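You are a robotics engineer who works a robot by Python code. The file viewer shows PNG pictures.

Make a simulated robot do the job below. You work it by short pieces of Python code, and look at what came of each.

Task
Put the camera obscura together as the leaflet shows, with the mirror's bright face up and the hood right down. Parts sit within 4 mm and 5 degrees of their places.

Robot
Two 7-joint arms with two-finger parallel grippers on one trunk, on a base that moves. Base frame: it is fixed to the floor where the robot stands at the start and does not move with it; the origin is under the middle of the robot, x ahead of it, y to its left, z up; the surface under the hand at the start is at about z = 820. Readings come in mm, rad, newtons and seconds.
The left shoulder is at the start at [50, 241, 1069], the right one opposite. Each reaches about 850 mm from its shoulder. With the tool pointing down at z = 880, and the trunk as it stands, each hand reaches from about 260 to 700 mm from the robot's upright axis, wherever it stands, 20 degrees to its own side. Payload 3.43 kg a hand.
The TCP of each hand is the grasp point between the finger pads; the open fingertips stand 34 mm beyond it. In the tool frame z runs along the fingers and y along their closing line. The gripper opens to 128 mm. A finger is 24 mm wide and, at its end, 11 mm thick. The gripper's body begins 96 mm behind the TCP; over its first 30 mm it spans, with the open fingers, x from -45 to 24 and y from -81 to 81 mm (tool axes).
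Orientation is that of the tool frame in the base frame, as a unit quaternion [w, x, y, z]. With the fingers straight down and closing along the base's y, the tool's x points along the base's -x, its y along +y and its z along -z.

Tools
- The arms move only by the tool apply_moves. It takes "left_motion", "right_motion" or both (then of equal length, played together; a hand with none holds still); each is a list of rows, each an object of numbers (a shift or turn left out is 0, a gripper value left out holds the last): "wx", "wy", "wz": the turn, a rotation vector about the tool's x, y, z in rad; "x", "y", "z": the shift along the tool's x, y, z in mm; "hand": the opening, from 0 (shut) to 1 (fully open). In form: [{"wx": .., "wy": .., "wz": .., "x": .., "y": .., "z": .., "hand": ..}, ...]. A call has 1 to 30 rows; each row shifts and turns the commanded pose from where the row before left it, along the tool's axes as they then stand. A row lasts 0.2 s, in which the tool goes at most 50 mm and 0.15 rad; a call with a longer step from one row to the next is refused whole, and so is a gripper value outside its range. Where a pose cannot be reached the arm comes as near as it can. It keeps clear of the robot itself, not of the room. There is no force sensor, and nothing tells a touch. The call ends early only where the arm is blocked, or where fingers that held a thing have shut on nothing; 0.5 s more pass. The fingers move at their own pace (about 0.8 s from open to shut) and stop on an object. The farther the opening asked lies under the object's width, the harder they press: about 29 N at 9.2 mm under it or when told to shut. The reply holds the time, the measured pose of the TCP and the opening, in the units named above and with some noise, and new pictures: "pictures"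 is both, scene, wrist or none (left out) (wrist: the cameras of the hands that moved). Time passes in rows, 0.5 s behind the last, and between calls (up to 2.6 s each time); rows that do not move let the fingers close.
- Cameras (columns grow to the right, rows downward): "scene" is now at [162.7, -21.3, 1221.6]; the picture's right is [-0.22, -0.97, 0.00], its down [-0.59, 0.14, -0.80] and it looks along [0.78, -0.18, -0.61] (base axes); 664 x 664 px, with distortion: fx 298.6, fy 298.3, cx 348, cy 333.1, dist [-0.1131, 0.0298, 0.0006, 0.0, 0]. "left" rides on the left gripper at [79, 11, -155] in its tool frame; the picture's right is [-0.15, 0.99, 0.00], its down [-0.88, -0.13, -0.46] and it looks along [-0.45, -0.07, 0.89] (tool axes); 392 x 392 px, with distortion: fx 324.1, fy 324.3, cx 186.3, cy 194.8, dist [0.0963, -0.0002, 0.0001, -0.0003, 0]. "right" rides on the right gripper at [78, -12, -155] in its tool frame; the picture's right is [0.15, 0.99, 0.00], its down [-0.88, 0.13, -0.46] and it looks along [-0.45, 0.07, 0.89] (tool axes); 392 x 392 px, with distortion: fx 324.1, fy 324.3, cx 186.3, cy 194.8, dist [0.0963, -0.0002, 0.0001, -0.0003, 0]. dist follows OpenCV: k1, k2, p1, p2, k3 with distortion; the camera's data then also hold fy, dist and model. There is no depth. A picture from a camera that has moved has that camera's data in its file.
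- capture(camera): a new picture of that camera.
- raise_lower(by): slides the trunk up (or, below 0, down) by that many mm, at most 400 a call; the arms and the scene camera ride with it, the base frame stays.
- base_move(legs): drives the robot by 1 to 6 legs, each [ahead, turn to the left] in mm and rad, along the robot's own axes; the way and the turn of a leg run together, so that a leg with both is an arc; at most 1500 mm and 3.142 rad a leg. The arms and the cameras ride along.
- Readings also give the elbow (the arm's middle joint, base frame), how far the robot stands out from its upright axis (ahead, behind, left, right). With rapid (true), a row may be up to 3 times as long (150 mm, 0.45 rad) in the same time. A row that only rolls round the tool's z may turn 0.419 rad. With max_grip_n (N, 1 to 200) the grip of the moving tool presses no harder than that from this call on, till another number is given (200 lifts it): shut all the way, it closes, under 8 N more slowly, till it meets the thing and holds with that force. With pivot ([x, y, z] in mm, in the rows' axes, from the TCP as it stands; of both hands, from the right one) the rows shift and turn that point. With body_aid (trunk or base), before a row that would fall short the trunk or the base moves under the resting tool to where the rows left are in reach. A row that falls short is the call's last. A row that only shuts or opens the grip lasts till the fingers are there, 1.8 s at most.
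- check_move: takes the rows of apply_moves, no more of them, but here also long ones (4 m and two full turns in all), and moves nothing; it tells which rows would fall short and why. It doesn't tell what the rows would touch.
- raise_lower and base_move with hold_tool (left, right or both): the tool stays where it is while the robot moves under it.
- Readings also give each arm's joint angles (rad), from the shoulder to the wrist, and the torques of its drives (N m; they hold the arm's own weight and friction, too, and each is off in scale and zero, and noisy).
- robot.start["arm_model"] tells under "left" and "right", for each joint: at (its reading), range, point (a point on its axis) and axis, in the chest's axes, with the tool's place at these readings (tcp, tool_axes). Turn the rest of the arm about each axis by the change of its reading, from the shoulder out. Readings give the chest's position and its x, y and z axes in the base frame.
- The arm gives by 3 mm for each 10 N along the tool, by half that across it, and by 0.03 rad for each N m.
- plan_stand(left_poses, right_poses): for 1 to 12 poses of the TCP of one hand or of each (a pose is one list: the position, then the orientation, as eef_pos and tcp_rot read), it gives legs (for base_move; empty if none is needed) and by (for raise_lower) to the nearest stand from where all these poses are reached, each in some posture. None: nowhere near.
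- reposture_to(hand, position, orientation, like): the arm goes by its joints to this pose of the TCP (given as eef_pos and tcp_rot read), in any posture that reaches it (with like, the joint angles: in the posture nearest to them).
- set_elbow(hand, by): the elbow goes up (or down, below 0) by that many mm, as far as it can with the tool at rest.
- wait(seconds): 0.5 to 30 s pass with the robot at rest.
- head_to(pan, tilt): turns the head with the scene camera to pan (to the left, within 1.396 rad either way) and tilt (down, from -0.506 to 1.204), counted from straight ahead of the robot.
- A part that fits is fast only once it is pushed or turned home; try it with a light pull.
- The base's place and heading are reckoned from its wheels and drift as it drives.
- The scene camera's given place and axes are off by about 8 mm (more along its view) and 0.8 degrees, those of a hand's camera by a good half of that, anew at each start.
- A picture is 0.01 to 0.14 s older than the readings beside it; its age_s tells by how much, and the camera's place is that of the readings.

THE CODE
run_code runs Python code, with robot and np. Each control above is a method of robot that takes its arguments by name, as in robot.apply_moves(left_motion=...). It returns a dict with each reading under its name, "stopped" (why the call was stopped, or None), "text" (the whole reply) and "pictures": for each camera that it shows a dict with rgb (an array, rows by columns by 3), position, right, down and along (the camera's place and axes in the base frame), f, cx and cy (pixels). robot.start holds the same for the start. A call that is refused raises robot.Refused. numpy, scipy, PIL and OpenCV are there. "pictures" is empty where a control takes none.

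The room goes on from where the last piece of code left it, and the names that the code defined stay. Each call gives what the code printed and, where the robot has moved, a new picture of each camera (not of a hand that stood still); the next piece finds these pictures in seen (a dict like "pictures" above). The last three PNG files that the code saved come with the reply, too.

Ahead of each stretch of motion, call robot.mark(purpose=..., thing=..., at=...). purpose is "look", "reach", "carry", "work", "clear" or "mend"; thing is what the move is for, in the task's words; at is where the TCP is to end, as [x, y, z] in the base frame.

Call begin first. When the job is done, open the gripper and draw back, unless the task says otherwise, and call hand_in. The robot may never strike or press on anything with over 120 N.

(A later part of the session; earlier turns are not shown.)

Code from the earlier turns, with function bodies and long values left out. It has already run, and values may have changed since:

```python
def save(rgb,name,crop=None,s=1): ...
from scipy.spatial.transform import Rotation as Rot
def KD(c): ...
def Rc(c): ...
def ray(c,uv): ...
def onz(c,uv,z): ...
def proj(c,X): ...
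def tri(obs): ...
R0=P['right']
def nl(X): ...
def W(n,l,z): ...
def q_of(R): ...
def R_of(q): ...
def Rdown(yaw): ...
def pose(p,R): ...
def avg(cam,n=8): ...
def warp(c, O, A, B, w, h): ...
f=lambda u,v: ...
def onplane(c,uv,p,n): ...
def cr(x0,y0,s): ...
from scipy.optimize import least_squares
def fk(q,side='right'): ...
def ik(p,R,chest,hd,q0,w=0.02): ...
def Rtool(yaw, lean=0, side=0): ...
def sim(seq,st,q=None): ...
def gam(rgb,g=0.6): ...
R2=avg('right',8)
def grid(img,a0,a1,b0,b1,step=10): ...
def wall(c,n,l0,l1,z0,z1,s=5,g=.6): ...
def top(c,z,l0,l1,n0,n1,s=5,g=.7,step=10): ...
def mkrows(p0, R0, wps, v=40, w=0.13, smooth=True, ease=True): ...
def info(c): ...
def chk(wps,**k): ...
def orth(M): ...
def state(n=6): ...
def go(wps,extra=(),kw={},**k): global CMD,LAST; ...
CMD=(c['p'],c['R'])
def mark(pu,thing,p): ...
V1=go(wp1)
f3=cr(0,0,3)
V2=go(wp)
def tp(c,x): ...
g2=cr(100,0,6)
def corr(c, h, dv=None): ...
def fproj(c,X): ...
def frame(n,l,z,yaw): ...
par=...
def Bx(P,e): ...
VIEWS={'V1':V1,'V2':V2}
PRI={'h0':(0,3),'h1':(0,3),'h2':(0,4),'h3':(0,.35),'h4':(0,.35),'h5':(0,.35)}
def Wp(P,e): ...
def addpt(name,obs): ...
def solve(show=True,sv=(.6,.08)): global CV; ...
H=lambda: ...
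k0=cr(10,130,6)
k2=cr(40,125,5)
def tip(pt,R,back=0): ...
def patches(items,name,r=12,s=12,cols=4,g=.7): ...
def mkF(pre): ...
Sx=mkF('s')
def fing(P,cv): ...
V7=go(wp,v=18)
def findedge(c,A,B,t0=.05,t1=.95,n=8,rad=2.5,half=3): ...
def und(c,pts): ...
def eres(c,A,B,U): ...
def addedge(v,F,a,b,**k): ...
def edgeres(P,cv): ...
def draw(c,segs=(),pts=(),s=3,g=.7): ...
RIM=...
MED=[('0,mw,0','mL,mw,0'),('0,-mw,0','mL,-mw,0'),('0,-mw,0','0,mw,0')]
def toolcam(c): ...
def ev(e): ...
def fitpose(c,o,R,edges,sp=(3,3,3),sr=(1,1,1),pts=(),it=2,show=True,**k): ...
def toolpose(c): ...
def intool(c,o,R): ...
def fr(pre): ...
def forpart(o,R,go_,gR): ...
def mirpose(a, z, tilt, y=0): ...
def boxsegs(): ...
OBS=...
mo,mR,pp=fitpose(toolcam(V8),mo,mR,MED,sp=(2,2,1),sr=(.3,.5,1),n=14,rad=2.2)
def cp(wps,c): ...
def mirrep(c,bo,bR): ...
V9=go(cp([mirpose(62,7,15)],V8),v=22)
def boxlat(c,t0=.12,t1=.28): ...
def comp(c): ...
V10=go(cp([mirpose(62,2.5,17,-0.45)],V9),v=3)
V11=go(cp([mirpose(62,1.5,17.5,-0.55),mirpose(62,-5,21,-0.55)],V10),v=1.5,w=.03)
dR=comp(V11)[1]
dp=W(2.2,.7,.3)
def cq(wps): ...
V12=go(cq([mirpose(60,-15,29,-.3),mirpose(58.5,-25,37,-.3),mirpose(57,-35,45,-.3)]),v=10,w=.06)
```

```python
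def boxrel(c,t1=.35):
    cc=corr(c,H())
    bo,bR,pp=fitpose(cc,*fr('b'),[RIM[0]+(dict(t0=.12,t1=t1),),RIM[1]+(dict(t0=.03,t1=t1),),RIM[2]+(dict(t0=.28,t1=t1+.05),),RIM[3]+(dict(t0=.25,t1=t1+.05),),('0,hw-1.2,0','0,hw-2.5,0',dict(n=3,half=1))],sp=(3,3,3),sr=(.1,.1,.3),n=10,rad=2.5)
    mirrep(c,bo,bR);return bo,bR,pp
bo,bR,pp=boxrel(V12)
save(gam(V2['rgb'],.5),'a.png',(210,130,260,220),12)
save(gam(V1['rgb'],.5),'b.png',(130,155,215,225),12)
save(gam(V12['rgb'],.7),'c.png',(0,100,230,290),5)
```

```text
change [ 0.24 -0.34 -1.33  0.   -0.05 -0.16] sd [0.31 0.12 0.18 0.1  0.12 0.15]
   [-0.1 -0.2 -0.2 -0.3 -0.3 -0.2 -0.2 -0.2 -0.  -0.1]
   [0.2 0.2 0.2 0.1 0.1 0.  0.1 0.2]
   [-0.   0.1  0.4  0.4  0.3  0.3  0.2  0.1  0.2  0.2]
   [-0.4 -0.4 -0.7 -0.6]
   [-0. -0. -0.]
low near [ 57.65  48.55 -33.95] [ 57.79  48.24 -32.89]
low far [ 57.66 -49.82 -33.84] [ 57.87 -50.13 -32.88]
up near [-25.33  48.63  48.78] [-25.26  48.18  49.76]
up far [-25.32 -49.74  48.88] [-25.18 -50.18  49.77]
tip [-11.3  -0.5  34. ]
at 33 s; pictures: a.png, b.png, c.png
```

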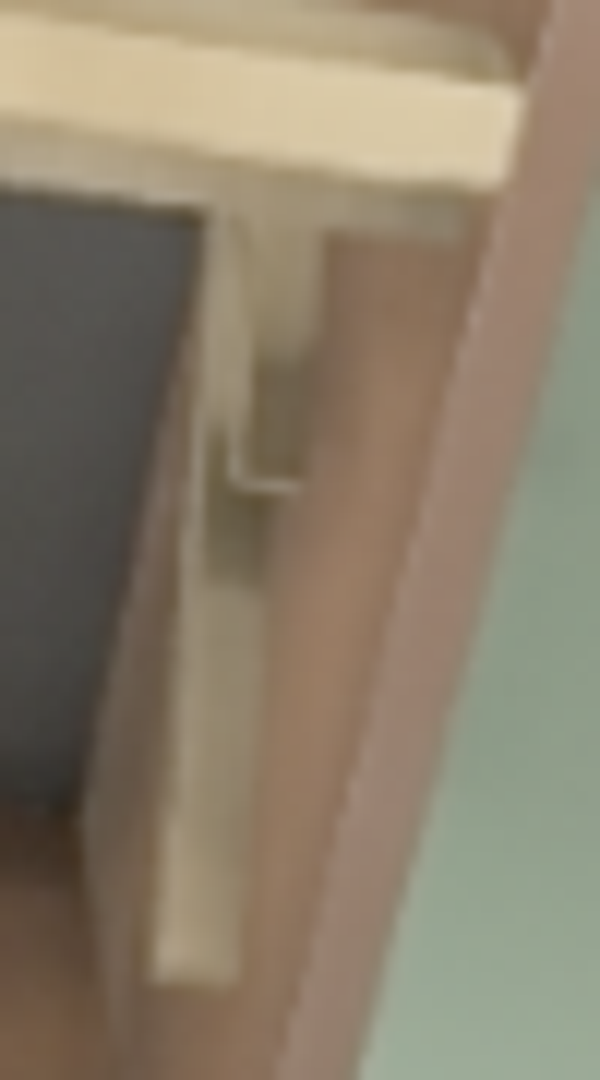

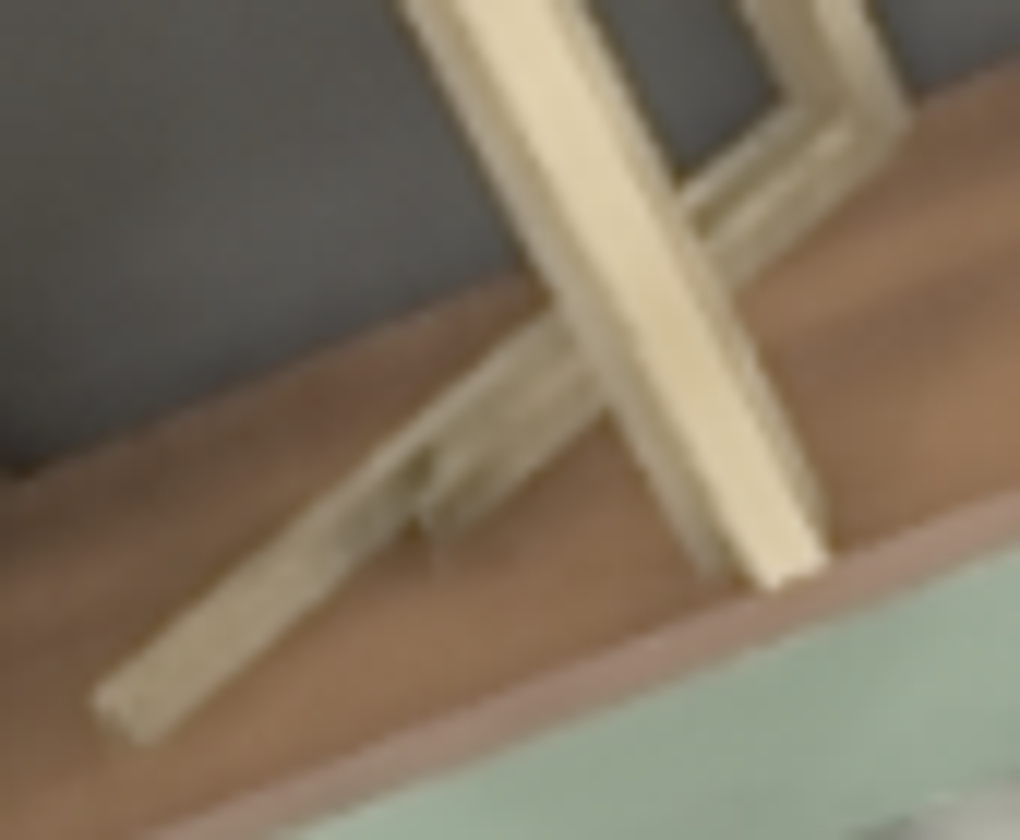

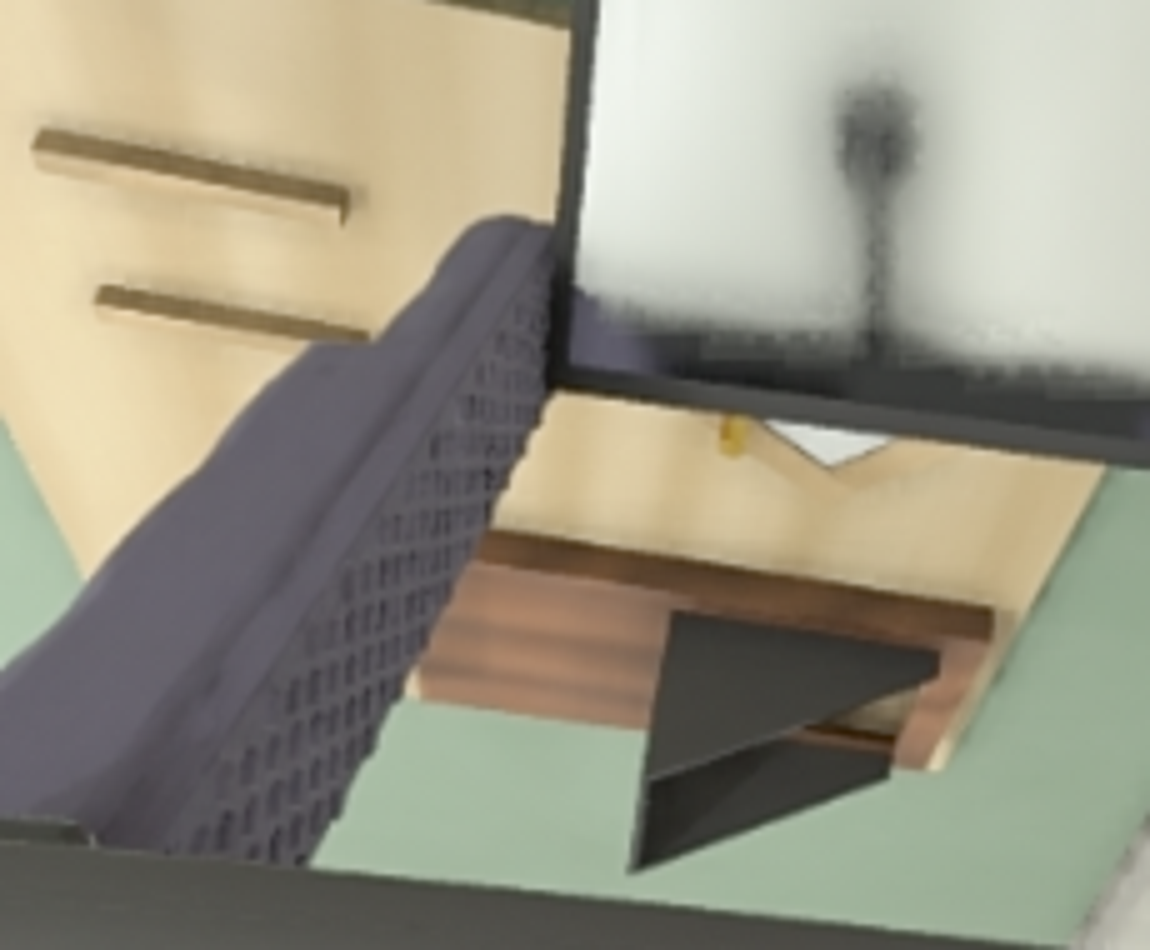

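```python
wp=cq([mirpose(59,-41.1,45,0),mirpose(83.5,-65.6,45,0)])
chk(wp,v=6)
mark("work","mirror",wp[-1][0])
V13=go(wp,v=6)
bo,bR,pp=boxrel(V13,.5)
save(np.hstack([gam(V12['rgb'],.7),gam(V13['rgb'],.7)])[:250],'a.png',None,2)
```

```text
8 rows
every row is in reach
tcp [781.4 484.6 969.8] cmd [781.1 484.1 970.4] rot err deg [ 0.19 -0.07  0.04] open 97.6 
q [ 1.46  1.06 -1.46  0.92 -1.97  1.95 -0.74] tau [12.71  1.8   5.12 -0.04 -0.34  0.34 -0.02] elbow [ 572.  388. 1180.] chest [303.2, 370.4, 1199.2]
change [ 0.01  0.67  2.95  0.03  0.08 -0.53] sd [3.   0.17 0.24 0.1  0.14 0.14]
   [ 0.   0.1 -0.  -0.1 -0.2 -0.3 -0.4 -0.5 -0.7 -0.8]
   [-0.6 -1.2  0.3  0.5]
   [0.5 0.4 0.2 0.5 0.4 0.3 0.2 0.  0.1 0. ]
   [-0.2]
low near [ 84.62  46.74 -68.69] [ 82.88  46.59 -68.86]
low far [ 85.47 -51.63 -68.58] [ 83.66 -51.77 -68.56]
up near [ 1.52 46.11 13.91] [-0.08 46.19 13.88]
up far [  2.37 -52.26  14.02] [  0.7  -52.17  14.19]
tip [16.  -2.9 -0.9]
at 35 s; pictures: scene, right, a.png
```

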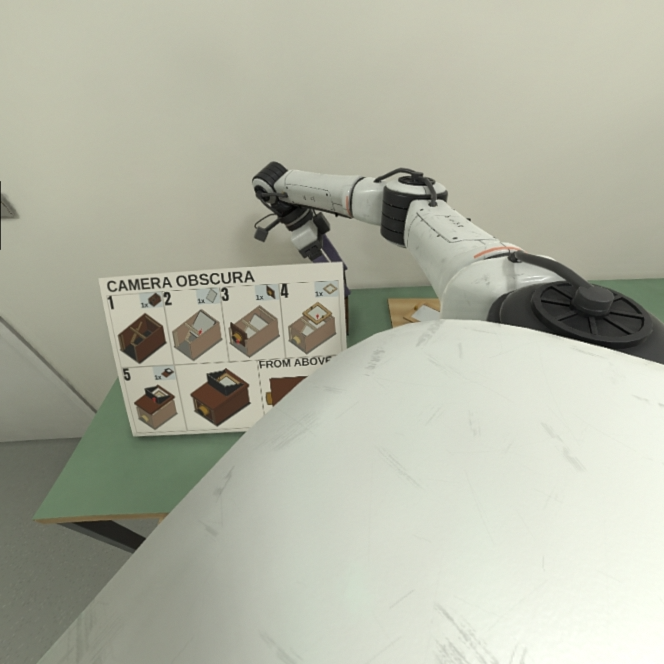

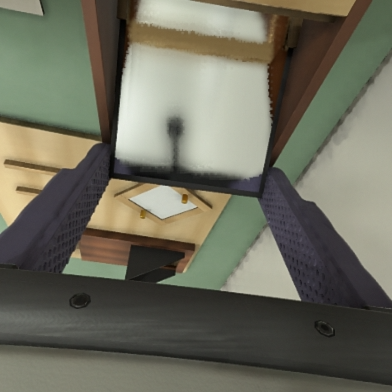

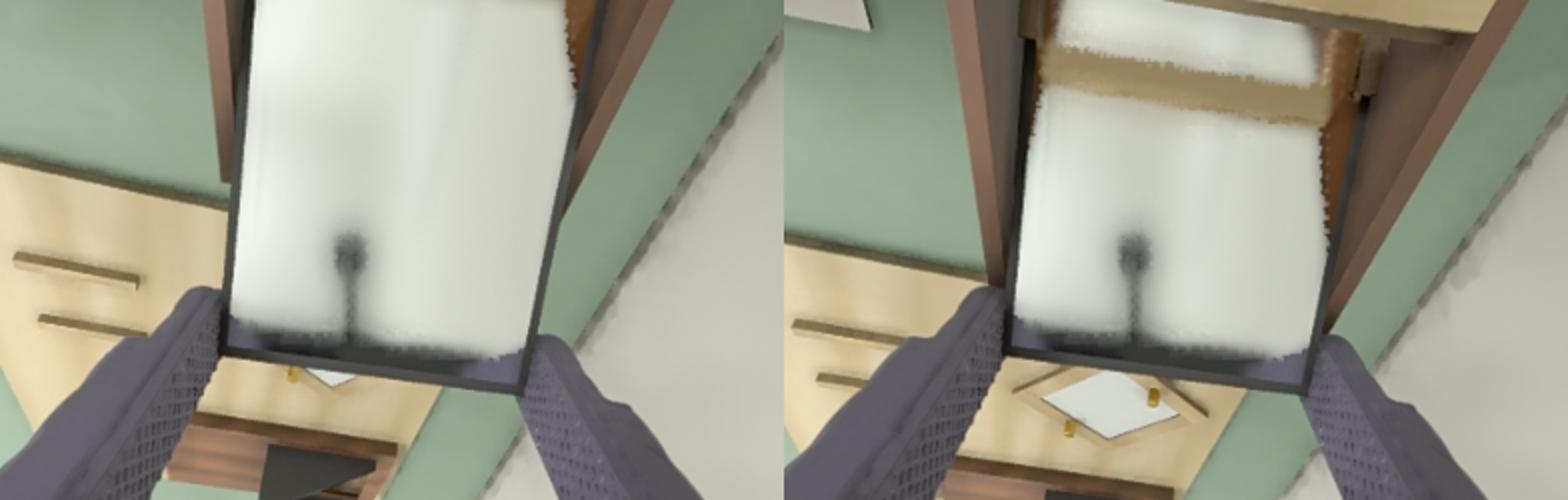

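```python
mark("clear","mirror",CMD[0])
V14=go([],extra=[dict(hand=101/128)])
save(gam(V14['rgb'],.6),'a.png',None,3)
```

```text
tcp [781.5 482.5 971.6] cmd [781.1 484.1 970.4] rot err deg [ 0.13 -0.03  0.01] open 100.6 
q [ 1.46  1.06 -1.46  0.92 -1.97  1.95 -0.74] tau [12.69  2.04  4.96  0.14 -0.3   0.34 -0.05] elbow [ 572.  388. 1180.] chest [304.1, 370.8, 1199.3]
at 35 s; pictures: scene, right, a.png
```

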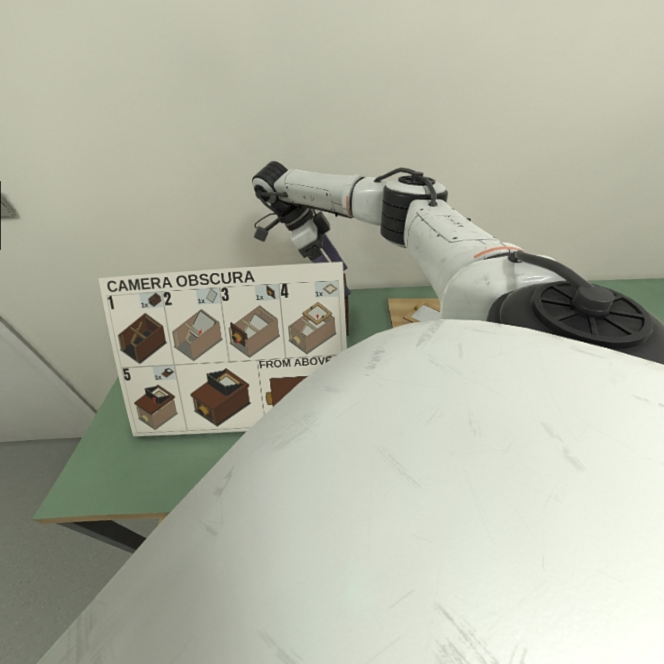

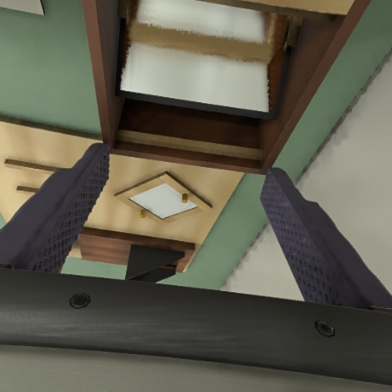

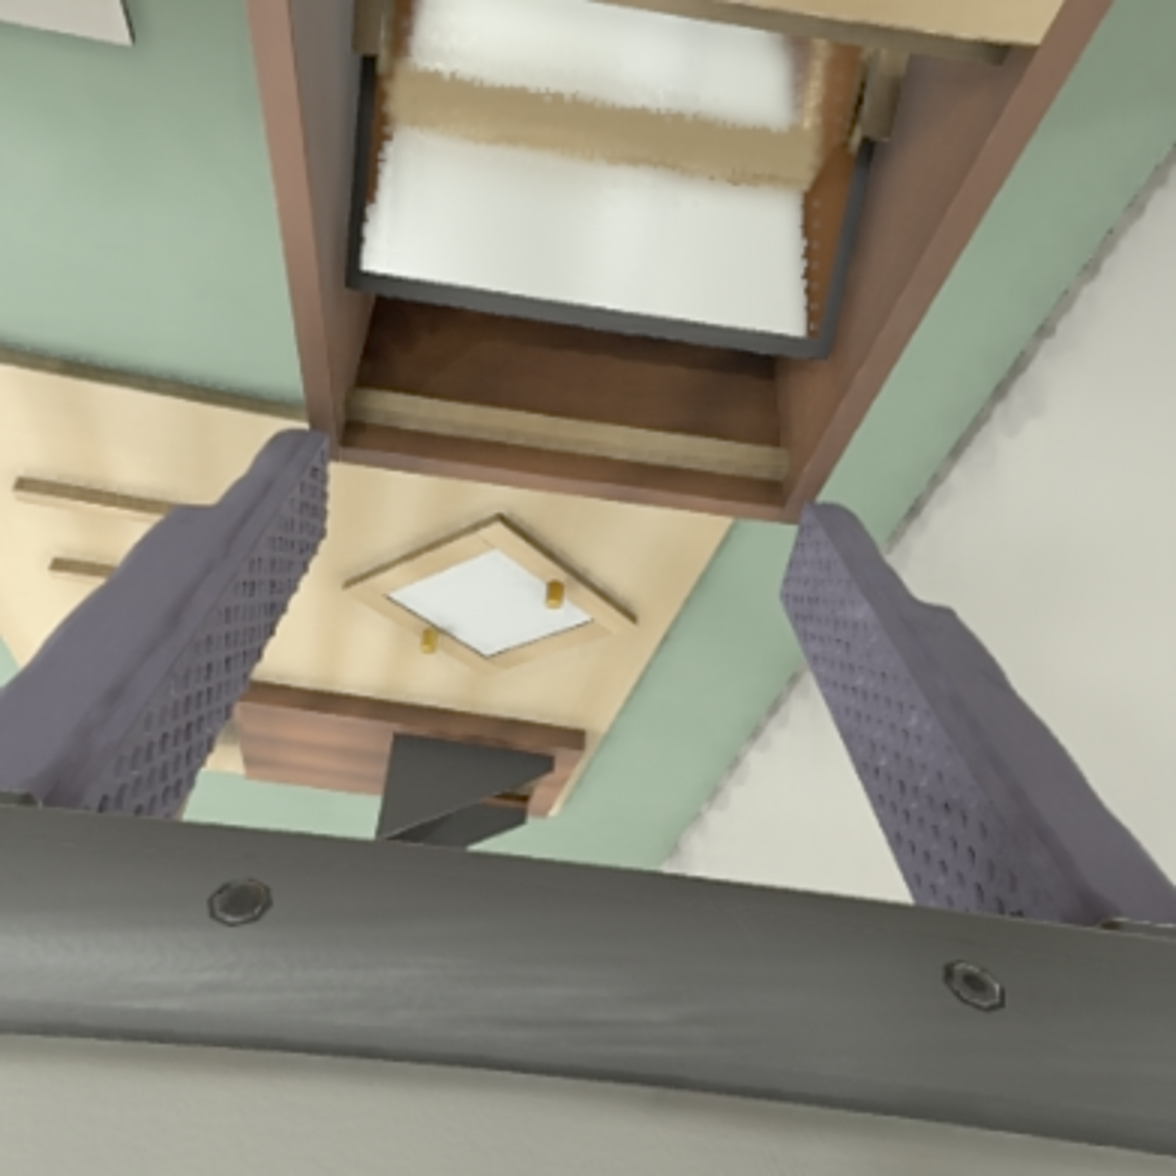

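```python
VIEWS['V14']=V14b=dict(V14);V14b['position']=(V14['position']+V13['position'])/2
OBS+=[('V14',Bx,'t,-hw+t,0',f3(782,507)),('V14',Bx,'t,hw-t,0',f3(340,446)),('V14',Sx,'sa,sb,0',f3(343,589)),('V14',Sx,'sa,-sb,0',f3(499,520)),('V14',Sx,'-sa,-sb,0',f3(638,625)),('V14',Sx,'si,sj,0',f3(387,595)),('V14',Sx,'si,-sj,0',f3(497,548))]
OBS[:]=[o for o in OBS if 'lz' not in o[2]]
addpt('lp',[('V1',f3(220,243)),('V14',f3(133,45))])
solve(False,(1,.1))
for i,k in ((0,dict(t0=.08,t1=.55)),(1,dict(t0=.1,t1=.5)),(2,dict(t0=.05,t1=.6)),(3,dict(t0=.1,t1=.55)),(4,dict(t0=.08,t1=.9)),(5,{})): addedge('V14',Bx,*RIM[i],rad=2,**k)
solve(True,(1,.1))
bo,bR=fr('b')
def inbox(X): return bR.T@(X-bo)
def ony(c,uv,y): return inbox(onplane(c,uv,bo+bR[:,1]*y,bR[:,1]))
yi=par['hw']-par['t']
nrm=bR@np.array([1,0,1])/2**.5
for uv in [(346,285),(829,359)]: print('mirror top corner',inbox(onplane(CV['V14'],f3(*uv),bo+bR@[par['ra'],0,par['rz']]+4*nrm,nrm)))
g4=cr(130,155,12)
for n,a,b in [('stop front',g4(915,118),g2(841,569)),('stop/rail',g4(797,105),g2(786,634))]:
    X,e=tri([(CV['V1'],a),(CV['V2'],b)]);print(n,inbox(X),e)
print(inbox(onplane(CV['V2'],g2(786,634),bo+bR@[par['ra'],0,par['rz']],nrm)),inbox(onplane(CV['V2'],g2(560,562),bo+bR@[par['ra'],0,par['rz']]+10*nrm,nrm)))
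```

```text
bn=778.77±0.6, bl=460.92±0.8, bz=929.93±1.4, byaw=87.85±0.1, hw=55.87±0.2, t=5.87±0.1, L=189.60±0.7, H=104.51±0.9, ca=107.35±0.4, cb=113.99±0.4, g1=166.00±100.0, g2=171.00±100.0, g3=178.00±100.0, gw=6.03±0.2, ra=36.15±0.2, rz=-18.52±0.4, ua=69.81±0.5, uz=-37.29±1.0, lw=6.88±100.0, lz=-8.89±100.0, h0=4.31±0.7, h1=-0.87±0.5, h2=-5.10±1.4, h3=0.10±0.1, h4=-0.08±0.1, h5=0.12±0.1, bc_n=854.12±0.9, bc_l=335.04±1.1, bc_z=826.70±1.8, strut_n=650.81±0.9, strut_l=566.95±1.0, strut_z=820.92±2.6, mn=590.19±0.7, ml=204.94±0.8, mz=839.83±1.6, myaw=83.75±0.1, mL=116.94±0.4, mw=49.10±0.2, mb=2.92±0.2, mt=3.34±1.2, sn=758.64±0.7, sl=244.79±0.8, sz=832.15±1.5, syaw=133.97±0.2, sa=48.94±0.2, sb=48.72±0.2, si=34.96±0.2, sj=34.41±0.2, kb=39.08±0.2, kz=10.55±0.4, fw=11.39±0.2, fo=0.24±0.5, fz=34.03±0.7, hc_n=620.48±0.8, hc_l=132.83±1.3, hc_z=828.68±2.1, bc2_n=528.28±1.7, bc2_l=369.75±1.0, bc2_z=826.45±3.3, lp_n=659.67±0.8, lp_l=483.48±1.1, lp_z=821.67±2.1
rms 0.29092465894177444
[[-0.737  0.845  0.094  0.05   0.017  0.027]
 [ 0.95  -0.794  0.17  -0.036  0.001 -0.009]
 [ 0.08  -0.767 -0.999 -0.02  -0.032  0.011]
 [-0.118  0.191  0.569  0.002 -0.004 -0.021]
 [ 0.265 -0.687  0.843 -0.045 -0.008 -0.004]
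 [ 0.308  0.302 -0.717 -0.014  0.005 -0.001]
 [-0.742  0.921 -0.019  0.055  0.022 -0.063]]
V2 t,hw-t,-H [-0.961 -0.478]
mirror top corner [ 37.731  48.831 -14.443]
mirror top corner [ 37.576 -49.575 -14.287]
stop front [128.295 -50.002 -99.473] [array([-0.,  0.]), array([ 0. , -0.1])]
stop/rail [ 116.047  -43.429 -101.485] [array([-0.,  0.]), array([-0., -0.])]
[116.491 -43.025 -98.859] [123.684  -2.232 -91.91 ]
at 35 s; pictures: none, as the robot has not moved
```

```python
c7=corr(V7,H())
print(nl(onz(CV['V4'],f3(552,712),930)),nl(onz(CV['V4'],f3(552,712),828)),nl(onz(CV['V4'],f3(541,855),900)))
R=Rtool(-96.2,10)
wp=[(CMD[0]+W(0,-5,35),Rtool(-92,-25),101),(W(765,330,1040),Rtool(-94,-3),70),(W(625,135,1035),Rtool(-96,9),44),(tip(W(588,88,930),R,45),R,44)]
chk(wp)
```

```text
[590.21  178.263 930.   ] [592.661 131.814 828.   ] [589.451 128.406 900.   ]
14 rows
every row is in reach
at 35 s; pictures: scene
```

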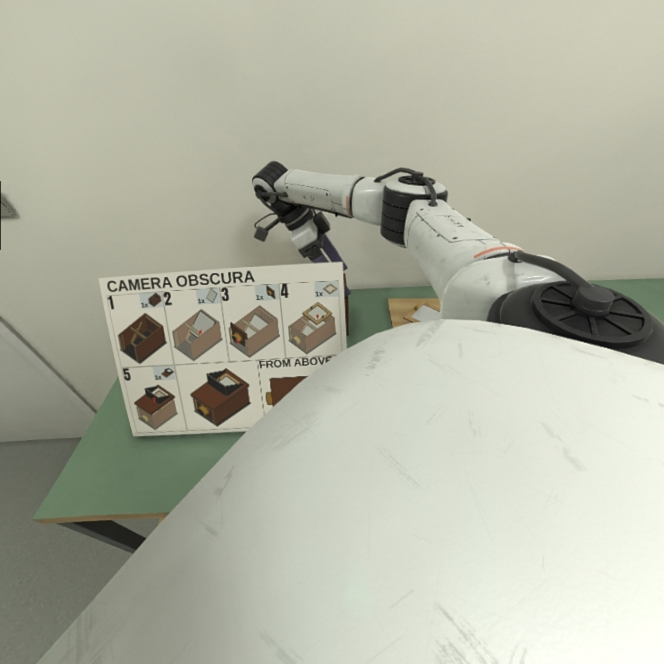

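```python
wp=[(CMD[0]+W(0,-5,35),Rtool(-92,-25),101),(W(765,330,1035),Rtool(-94,-5),101),(W(690,200,1030),Rtool(-95,2),101)]
mark("reach","lens board",W(587,80,945))
V15=go(wp)
save(gam(V15['rgb'],.7),'a.png',None,3)
```

```text
tcp [ 688.4  199.9 1029. ] cmd [ 690.  200. 1030.] rot err deg [0.07 0.01 0.13] open 100.6 
q [ 1.48  2.17 -1.34  1.5  -1.5   1.72 -1.14] tau [-1.55  2.13  6.29 -0.3   0.02 -0.11 -0.03] elbow [ 402.  112. 1217.] chest [301.3, 370.3, 1197.7]
at 38 s; pictures: scene, right, a.png
```

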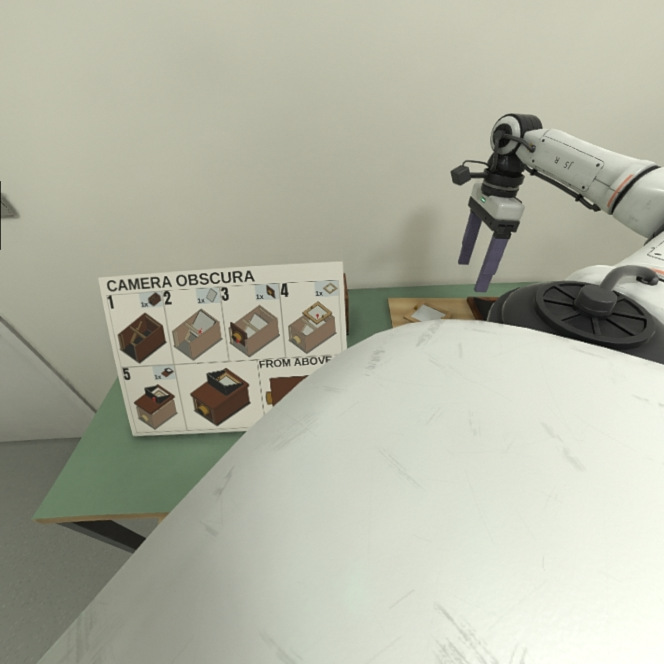

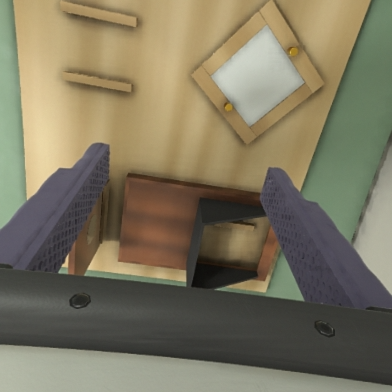

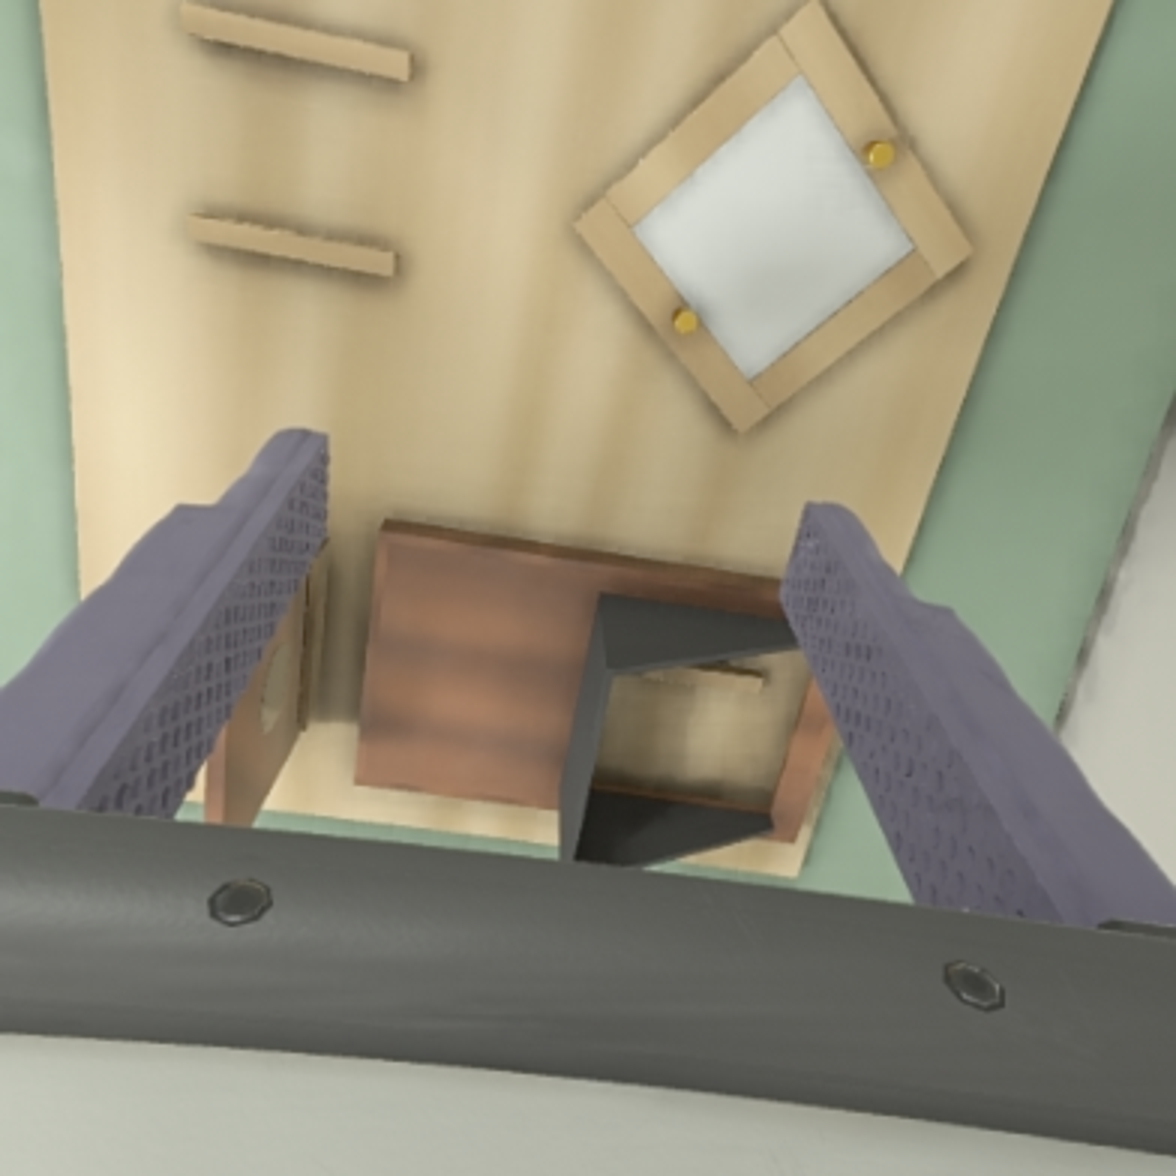

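```python
R=Rtool(-96.2,10)
wp=[(tip(W(585,83,930),R,38),R,56)]
V16=go(wp)
save(gam(V16['rgb'],.7),'a.png',None,3)
```

```text
tcp [581.4  71.1 998.8] cmd [ 583.6   70.6 1000.9] rot err deg [-0.13 -0.12  0.2 ] open 55.8 
q [ 1.66  2.56 -1.42  1.48 -1.49  1.76 -1.52] tau [-8.01 -1.2   6.42  0.22  0.28 -0.1   0.  ] elbow [ 285.   78. 1179.] chest [301.4, 370.3, 1197.8]
at 39 s; pictures: scene, right, a.png
```

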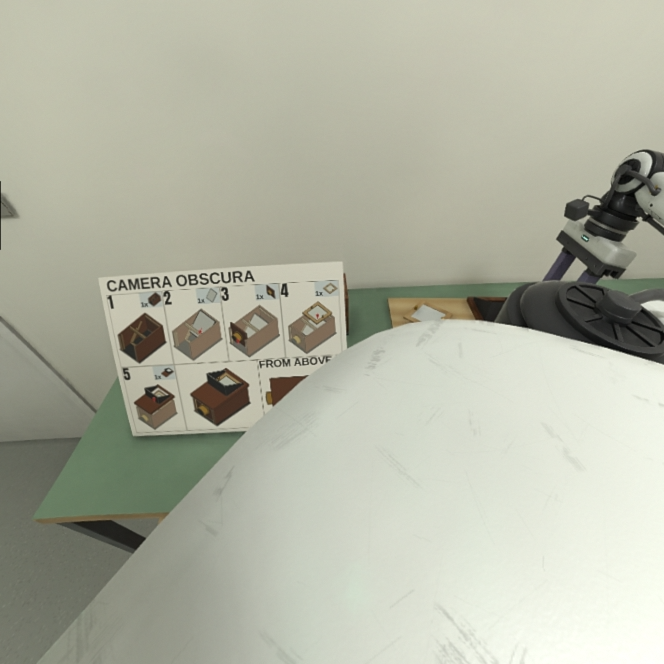

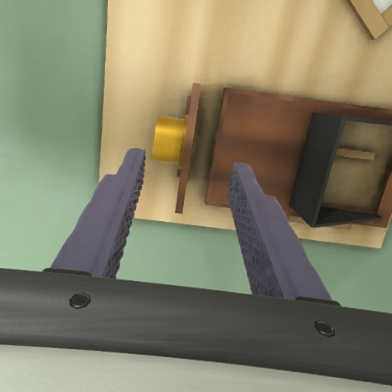

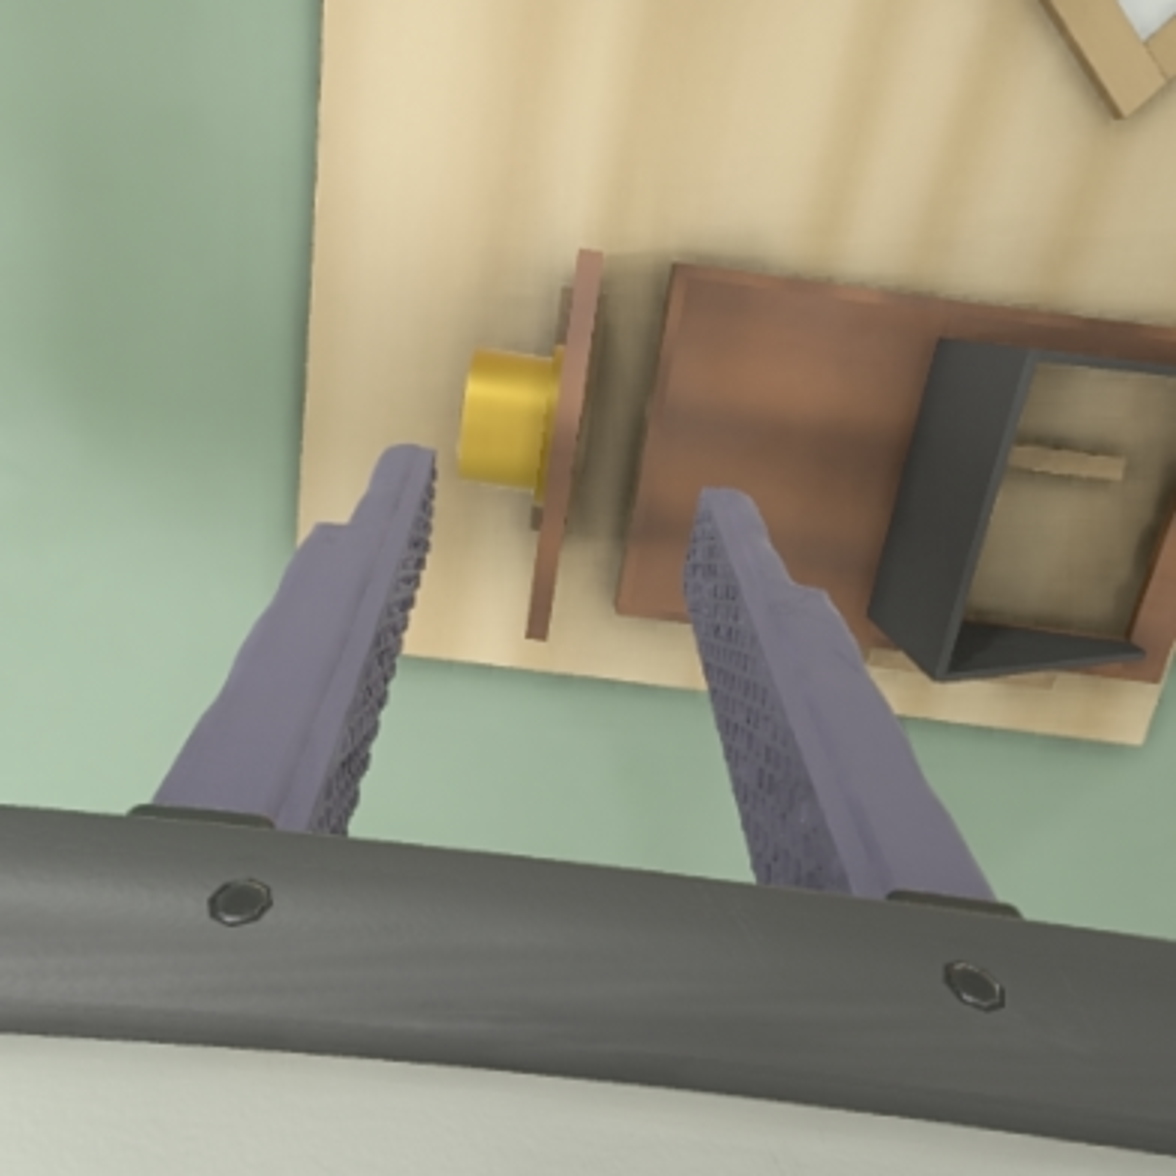

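```python
VIEWS['V15']=V15;VIEWS['V16']=V16
def lfr(P):
    o,R=frame(P['ln'],P['ll'],P['lzz'],P['lyaw']);return o,R@Rot.from_euler('y',P['llean'],degrees=True).as_matrix()
def Lx(P,e):
    o,R=lfr(P);return o+np.array(eval(e,{},P) if isinstance(e,str) else e,float)@R.T
for k in ('lw','lz'): par.pop(k,None)
par.update(ln=587,ll=83,lzz=827,lyaw=173.8,llean=2,lh=104,lhw=49,lt=3)
PRI.update(lhw=(49.1,.4),lzz=(827,1.5))
OBS+=[('V16',Lx,'lt,-lhw,lh',f3(579,249)),('V16',Lx,'-lt,-lhw,lh',f3(603,252)),('V16',Lx,'lt,lhw,lh',f3(526,637)),('V16',Lx,'-lt,lhw,lh',f3(547,640)),
('V4',Lx,'lt,-lhw,0',f3(543,710)),('V4',Lx,'-lt,-lhw,0',f3(561,711)),('V15',Lx,'-lt,lhw,0',f3(298,733)),
('V15',Sx,'sa,sb,0',f3(575,226)),('V15',Sx,'-sa,sb,0',f3(739,434)),('V15',Sx,'-sa,-sb,0',f3(973,252)),('V15',Sx,'si,sj,0',f3(633,229)),('V15',Sx,'si,-sj,0',f3(802,72)),('V15',Sx,'0,kb,kz',f3(685,323)),('V15',Sx,'0,-kb,kz',f3(881,154)),('V15',Sx,'-si,sj,0',f3(750,382)),('V15',Sx,'-si,-sj,0',f3(916,250)),
('V16',Sx,'-sa,sb,0',f3(1126,118)),('V16',Sx,'-si,sj,0',f3(1146,43))]
addpt('bc3',[('V15',f3(797,877)),('V16',f3(1141,745))])
Hx=mkF('d')
# hood axes: x from its rear edge to the front (-n), y = -l, z from its top
par.update(dn=808,dl=50,dz=845,dyaw=173.8,dL=196,dw=60,dh=15,fa=107,fb=48,fh=45,fr_=16,ft=3)
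OBS+=[('V16',Hx,'dL,dw,0',f3(615,613)),('V16',Hx,'0,dw,0',f3(1160,683)),('V16',Hx,'dL,-dw,0',f3(677,263)),('V16',Hx,'fa,-fb,0',f3(939,337)),('V16',Hx,'fa,fb,0',f3(866,614)),('V16',Hx,'fa,fb,fh',f3(937,680)),('V16',Hx,'fa,-fb,fh',f3(1028,348)),('V16',Hx,'fr_,fb,0',f3(1143,657)),
('V15',Hx,'dL,dw,0',f3(354,783)),('V15',Hx,'0,dw,0',f3(795,843)),('V15',Hx,'dL,-dw,0',f3(380,533)),('V15',Hx,'dL,-dw,-dh',f3(386,520)),('V15',Hx,'fa,-fb,0',f3(599,594)),('V15',Hx,'fa,fb,0',f3(558,789)),('V15',Hx,'fa,-fb,fh',f3(606,669)),
('V4',Hx,'dL,-dw,-dh',f3(643,712)),('V4',Hx,'dL,-dw,0',f3(646,727)),('V14',Hx,'0,-dw,-dh',f3(585,730)),('V14',Hx,'0,-dw,0',f3(585,751)),('V14',Hx,'fa,-fb,0',f3(393,734))]
solve(True,(1,.1))
```

```text
bn=778.95±0.5, bl=460.63±0.8, bz=928.84±1.2, byaw=87.83±0.1, hw=55.80±0.2, t=5.87±0.1, L=189.33±0.6, H=104.69±0.9, ca=107.15±0.4, cb=113.79±0.4, g1=166.00±100.0, g2=171.00±100.0, g3=178.00±100.0, gw=6.04±0.2, ra=36.16±0.2, rz=-18.46±0.4, ua=69.70±0.5, uz=-37.30±1.0, h0=3.41±0.6, h1=-0.75±0.4, h2=-3.84±1.3, h3=0.11±0.1, h4=0.04±0.1, h5=0.14±0.1, bc_n=854.18±0.8, bc_l=334.89±1.0, bc_z=825.42±1.6, strut_n=651.02±0.9, strut_l=566.53±0.9, strut_z=819.51±2.5, mn=590.18±0.6, ml=204.44±0.7, mz=837.96±1.3, myaw=83.77±0.1, mL=117.17±0.4, mw=49.20±0.2, mb=2.95±0.2, mt=3.36±1.2, sn=758.78±0.5, sl=244.53±0.7, sz=830.35±1.2, syaw=133.92±0.1, sa=48.79±0.2, sb=48.77±0.2, si=34.94±0.1, sj=34.50±0.1, kb=39.20±0.2, kz=10.55±0.4, fw=11.31±0.2, fo=-0.13±0.4, fz=34.22±0.7, hc_n=620.57±0.7, hc_l=132.18±1.1, hc_z=826.49±1.9, bc2_n=528.24±1.6, bc2_l=369.56±1.0, bc2_z=824.80±3.2, lp_n=659.85±0.8, lp_l=482.97±1.1, lp_z=820.09±1.9, ln=586.80±0.7, ll=82.58±0.9, lzz=828.59±1.3, lyaw=173.60±0.2, llean=2.22±0.3, lh=91.26±2.3, lhw=50.26±0.5, lt=2.80±0.1, bc3_n=813.58±1.4, bc3_l=-41.12±1.6, bc3_z=823.12±2.1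, dn=811.05±0.9, dl=50.54±1.0, dz=839.24±1.3, dyaw=173.51±0.2, dL=198.33±0.7, dw=59.66±0.3, dh=13.25±0.7, fa=109.35±0.5, fb=48.36±0.2, fh=60.53±0.7, fr_=9.63±0.6, ft=3.00±100.0
rms 0.3532186826204405
[[-0.919  0.531  0.131  0.024  0.007  0.026]
 [ 1.069 -0.912  0.194 -0.067  0.016 -0.014]
 [ 0.143 -0.854 -0.863 -0.023 -0.021  0.022]
 [-0.058 -0.023  0.652  0.005  0.065  0.036]
 [ 0.06  -0.823  0.834 -0.053  0.005  0.028]
 [ 0.473  0.328 -0.608 -0.016  0.009  0.007]
 [-0.5    1.117 -0.349  0.077 -0.021 -0.056]
 [-0.638  0.46  -0.892  0.034 -0.028 -0.058]
 [ 0.386  0.14   0.197  0.028 -0.075 -0.041]]
V2 t,hw-t,-H [-0.939 -0.487]
V14 t,hw-t,0 [-0.914 -0.204]
V15 -lt,lhw,0 [ 1.452 -0.557]
V16 fa,fb,fh [-1.201  0.249]
V16 fr_,fb,0 [ 0.098 -2.06 ]
V4 dL,-dw,0 [0.817 0.973]
V14 fa,-fb,0 [ 0.387 -0.94 ]
at 39 s; pictures: none, as the robot has not moved
```

```python
OBS[:]=[o for o in OBS if not(o[0]=='V15' and o[1] is Lx) and 'fr_' not in o[2]]
PRI.update(lzz=(825.5,1.0))
solve(False,(1,.1));print({k:round(par[k],2) for k in par if k[0]=='l'})
r0=corr(R0,H());r2=corr(R2,H())
def res(x):
    Pp=dict(par);Pp.update(zip(('ln','ll','lzz','lyaw','llean','lh','lhw','lc','lo'),x))
    ob=[(r0,'-lt,-lhw,lh',k0(820,768)),(r0,'lt,-lhw,lh',k0(839,750)),(r0,'-lt,lhw,lh',k0(443,439)),(r0,'lt,lhw,0',k0(568,227)),(r0,'lt,-lhw,0',k0(863,505)),(r0,'lo,0,lc',k0(781,396)),
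        (r2,'-lt,-lhw,lh',k2(582,403)),(r2,'-lt,lhw,lh',k2(345,178)),(r2,'lt,lhw,0',k2(408,70)),(r2,'lt,-lhw,0',k2(606,268))]
    return np.r_[np.ravel([fproj(c,Lx(Pp,e))[0]-uv for c,e,uv in ob]),(x[2]-825.5)/3]
s=least_squares(res,[580,85,826,173.6,2,100,49,50,33]);print(s.x,s.fun.round(1))
```

```text
{'lp_n': np.float64(659.78), 'lp_l': np.float64(483.16), 'lp_z': np.float64(820.34), 'ln': np.float64(587.51), 'll': np.float64(83.11), 'lzz': np.float64(825.99), 'lyaw': np.float64(173.84), 'llean': np.float64(2.63), 'lh': np.float64(100.56), 'lhw': np.float64(49.06), 'lt': np.float64(2.81)}
[584.728  84.495 825.589 174.435   3.304 102.438  49.019  48.068  26.923] [ 0.3 -0.1  0.6  0.2  0.3  0.2  0.6 -0.   0.8  0.2  0.  -0.  -1.  -0.2 -0.5 -0.2 -0.5 -0.  -1.1 -0.2  0. ]
at 39 s; pictures: none, as the robot has not moved
```

```python
def truepose(cc):
    t=toolcam(cc);R=orth(Rc(cc))@Rc(t).T;return cc['position']-R@t['position'],R
def setcomp(cc):
    global dp,dR
    p,R=truepose(cc);dp=CMD[0]-p;dR=CMD[1]@R.T;print('dp',nl(dp),np.degrees(Rot.from_matrix(dR).as_rotvec()))
setcomp(CV['V16'])
R=Rtool(par['lyaw']-270,10);pt=W(587.1,83.2,927-16)
wp=cq([(tip(pt,R,24),R,40),(tip(pt,R),R,30)])
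chk(wp,v=18)
V17=go(wp,v=18)
save(gam(V17['rgb'],.7),'a.png',(80,0,330,300),3)
```

```text
dp [ 2.137 -0.699  1.523] [0.136 0.068 0.211]
5 rows
every row is in reach
tcp [585.5  76.7 945.2] cmd [588.6  76.6 946. ] rot err deg [-0.07 -0.01  0.42] open 29.9 
q [ 1.86  2.56 -1.52  1.49 -1.66  1.75 -1.53] tau [-7.7  -3.9   6.31  1.01  0.22  0.04 -0.01] elbow [ 292.   85. 1127.] chest [301.2, 370.2, 1197.9]
at 41 s; pictures: scene, right, a.png
```

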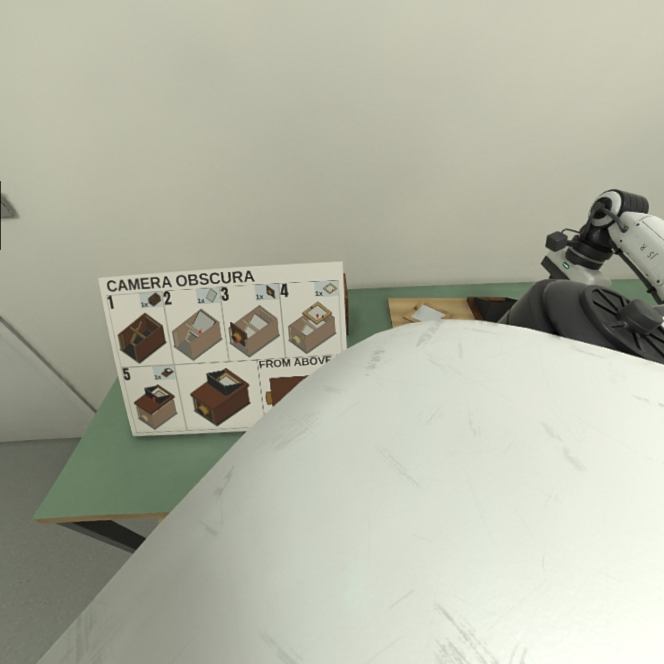

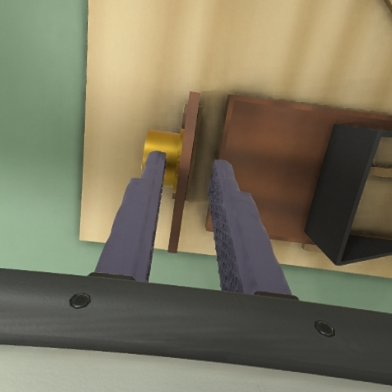

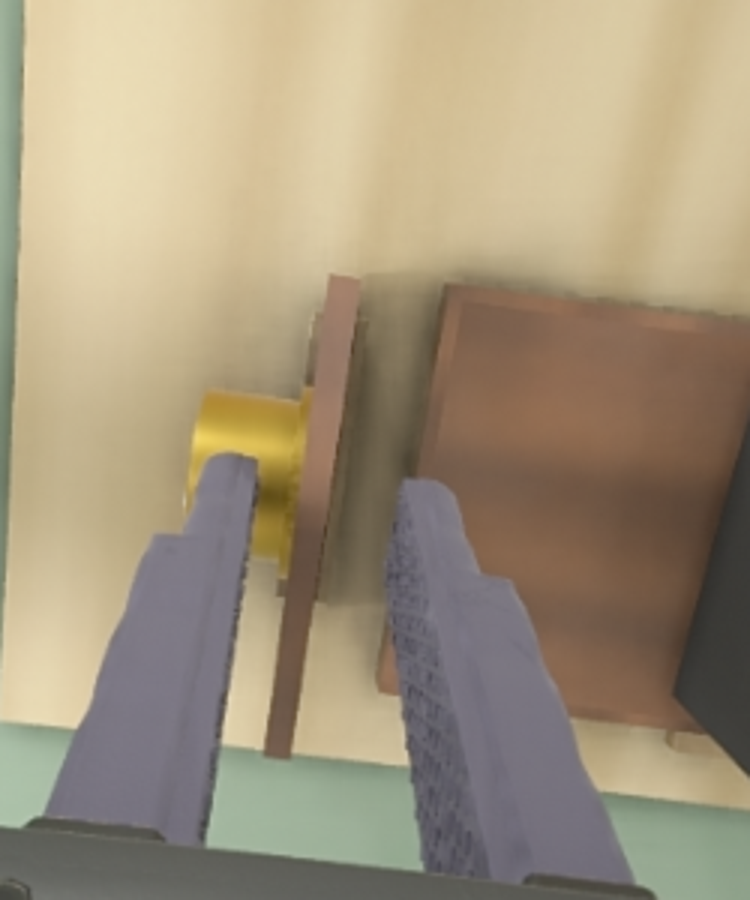

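```python
V18=go([],extra=[dict(hand=0.0)])
g5=cr(80,0,3)
VIEWS['V17']=V17
OBS+=[('V17',Lx,'lt,-lhw,lh',g5(330,274)),('V17',Lx,'-lt,-lhw,lh',g5(361,278)),('V17',Lx,'lt,lhw,lh',g5(263,756)),('V17',Lx,'-lt,lhw,lh',g5(289,759)),('V17',Hx,'dL,dw,0',g5(376,691)),('V17',Hx,'fa,fb,0',g5(674,692))]
solve(False,(1,.1));print({k:round(float(par[k]),2) for k in par if k[0]=='l'})
save(gam(V18['rgb'],.7),'a.png',(120,60,270,280),5)
```

```text
tcp [585.7  76.9 945.4] cmd [588.6  76.6 946. ] rot err deg [-0.14 -0.04  0.38] open 5.2 
q [ 1.86  2.56 -1.52  1.49 -1.66  1.75 -1.54] tau [-6.98 -2.47  6.29  1.27  0.17  0.12 -0.04] elbow [ 292.   85. 1127.] chest [301.3, 370.3, 1197.9]
{'lp_n': 659.82, 'lp_l': 483.14, 'lp_z': 820.37, 'ln': 587.3, 'll': 83.13, 'lzz': 825.98, 'lyaw': 173.71, 'llean': 2.53, 'lh': 102.46, 'lhw': 48.87, 'lt': 2.81}
at 42 s; pictures: scene, right, a.png
```

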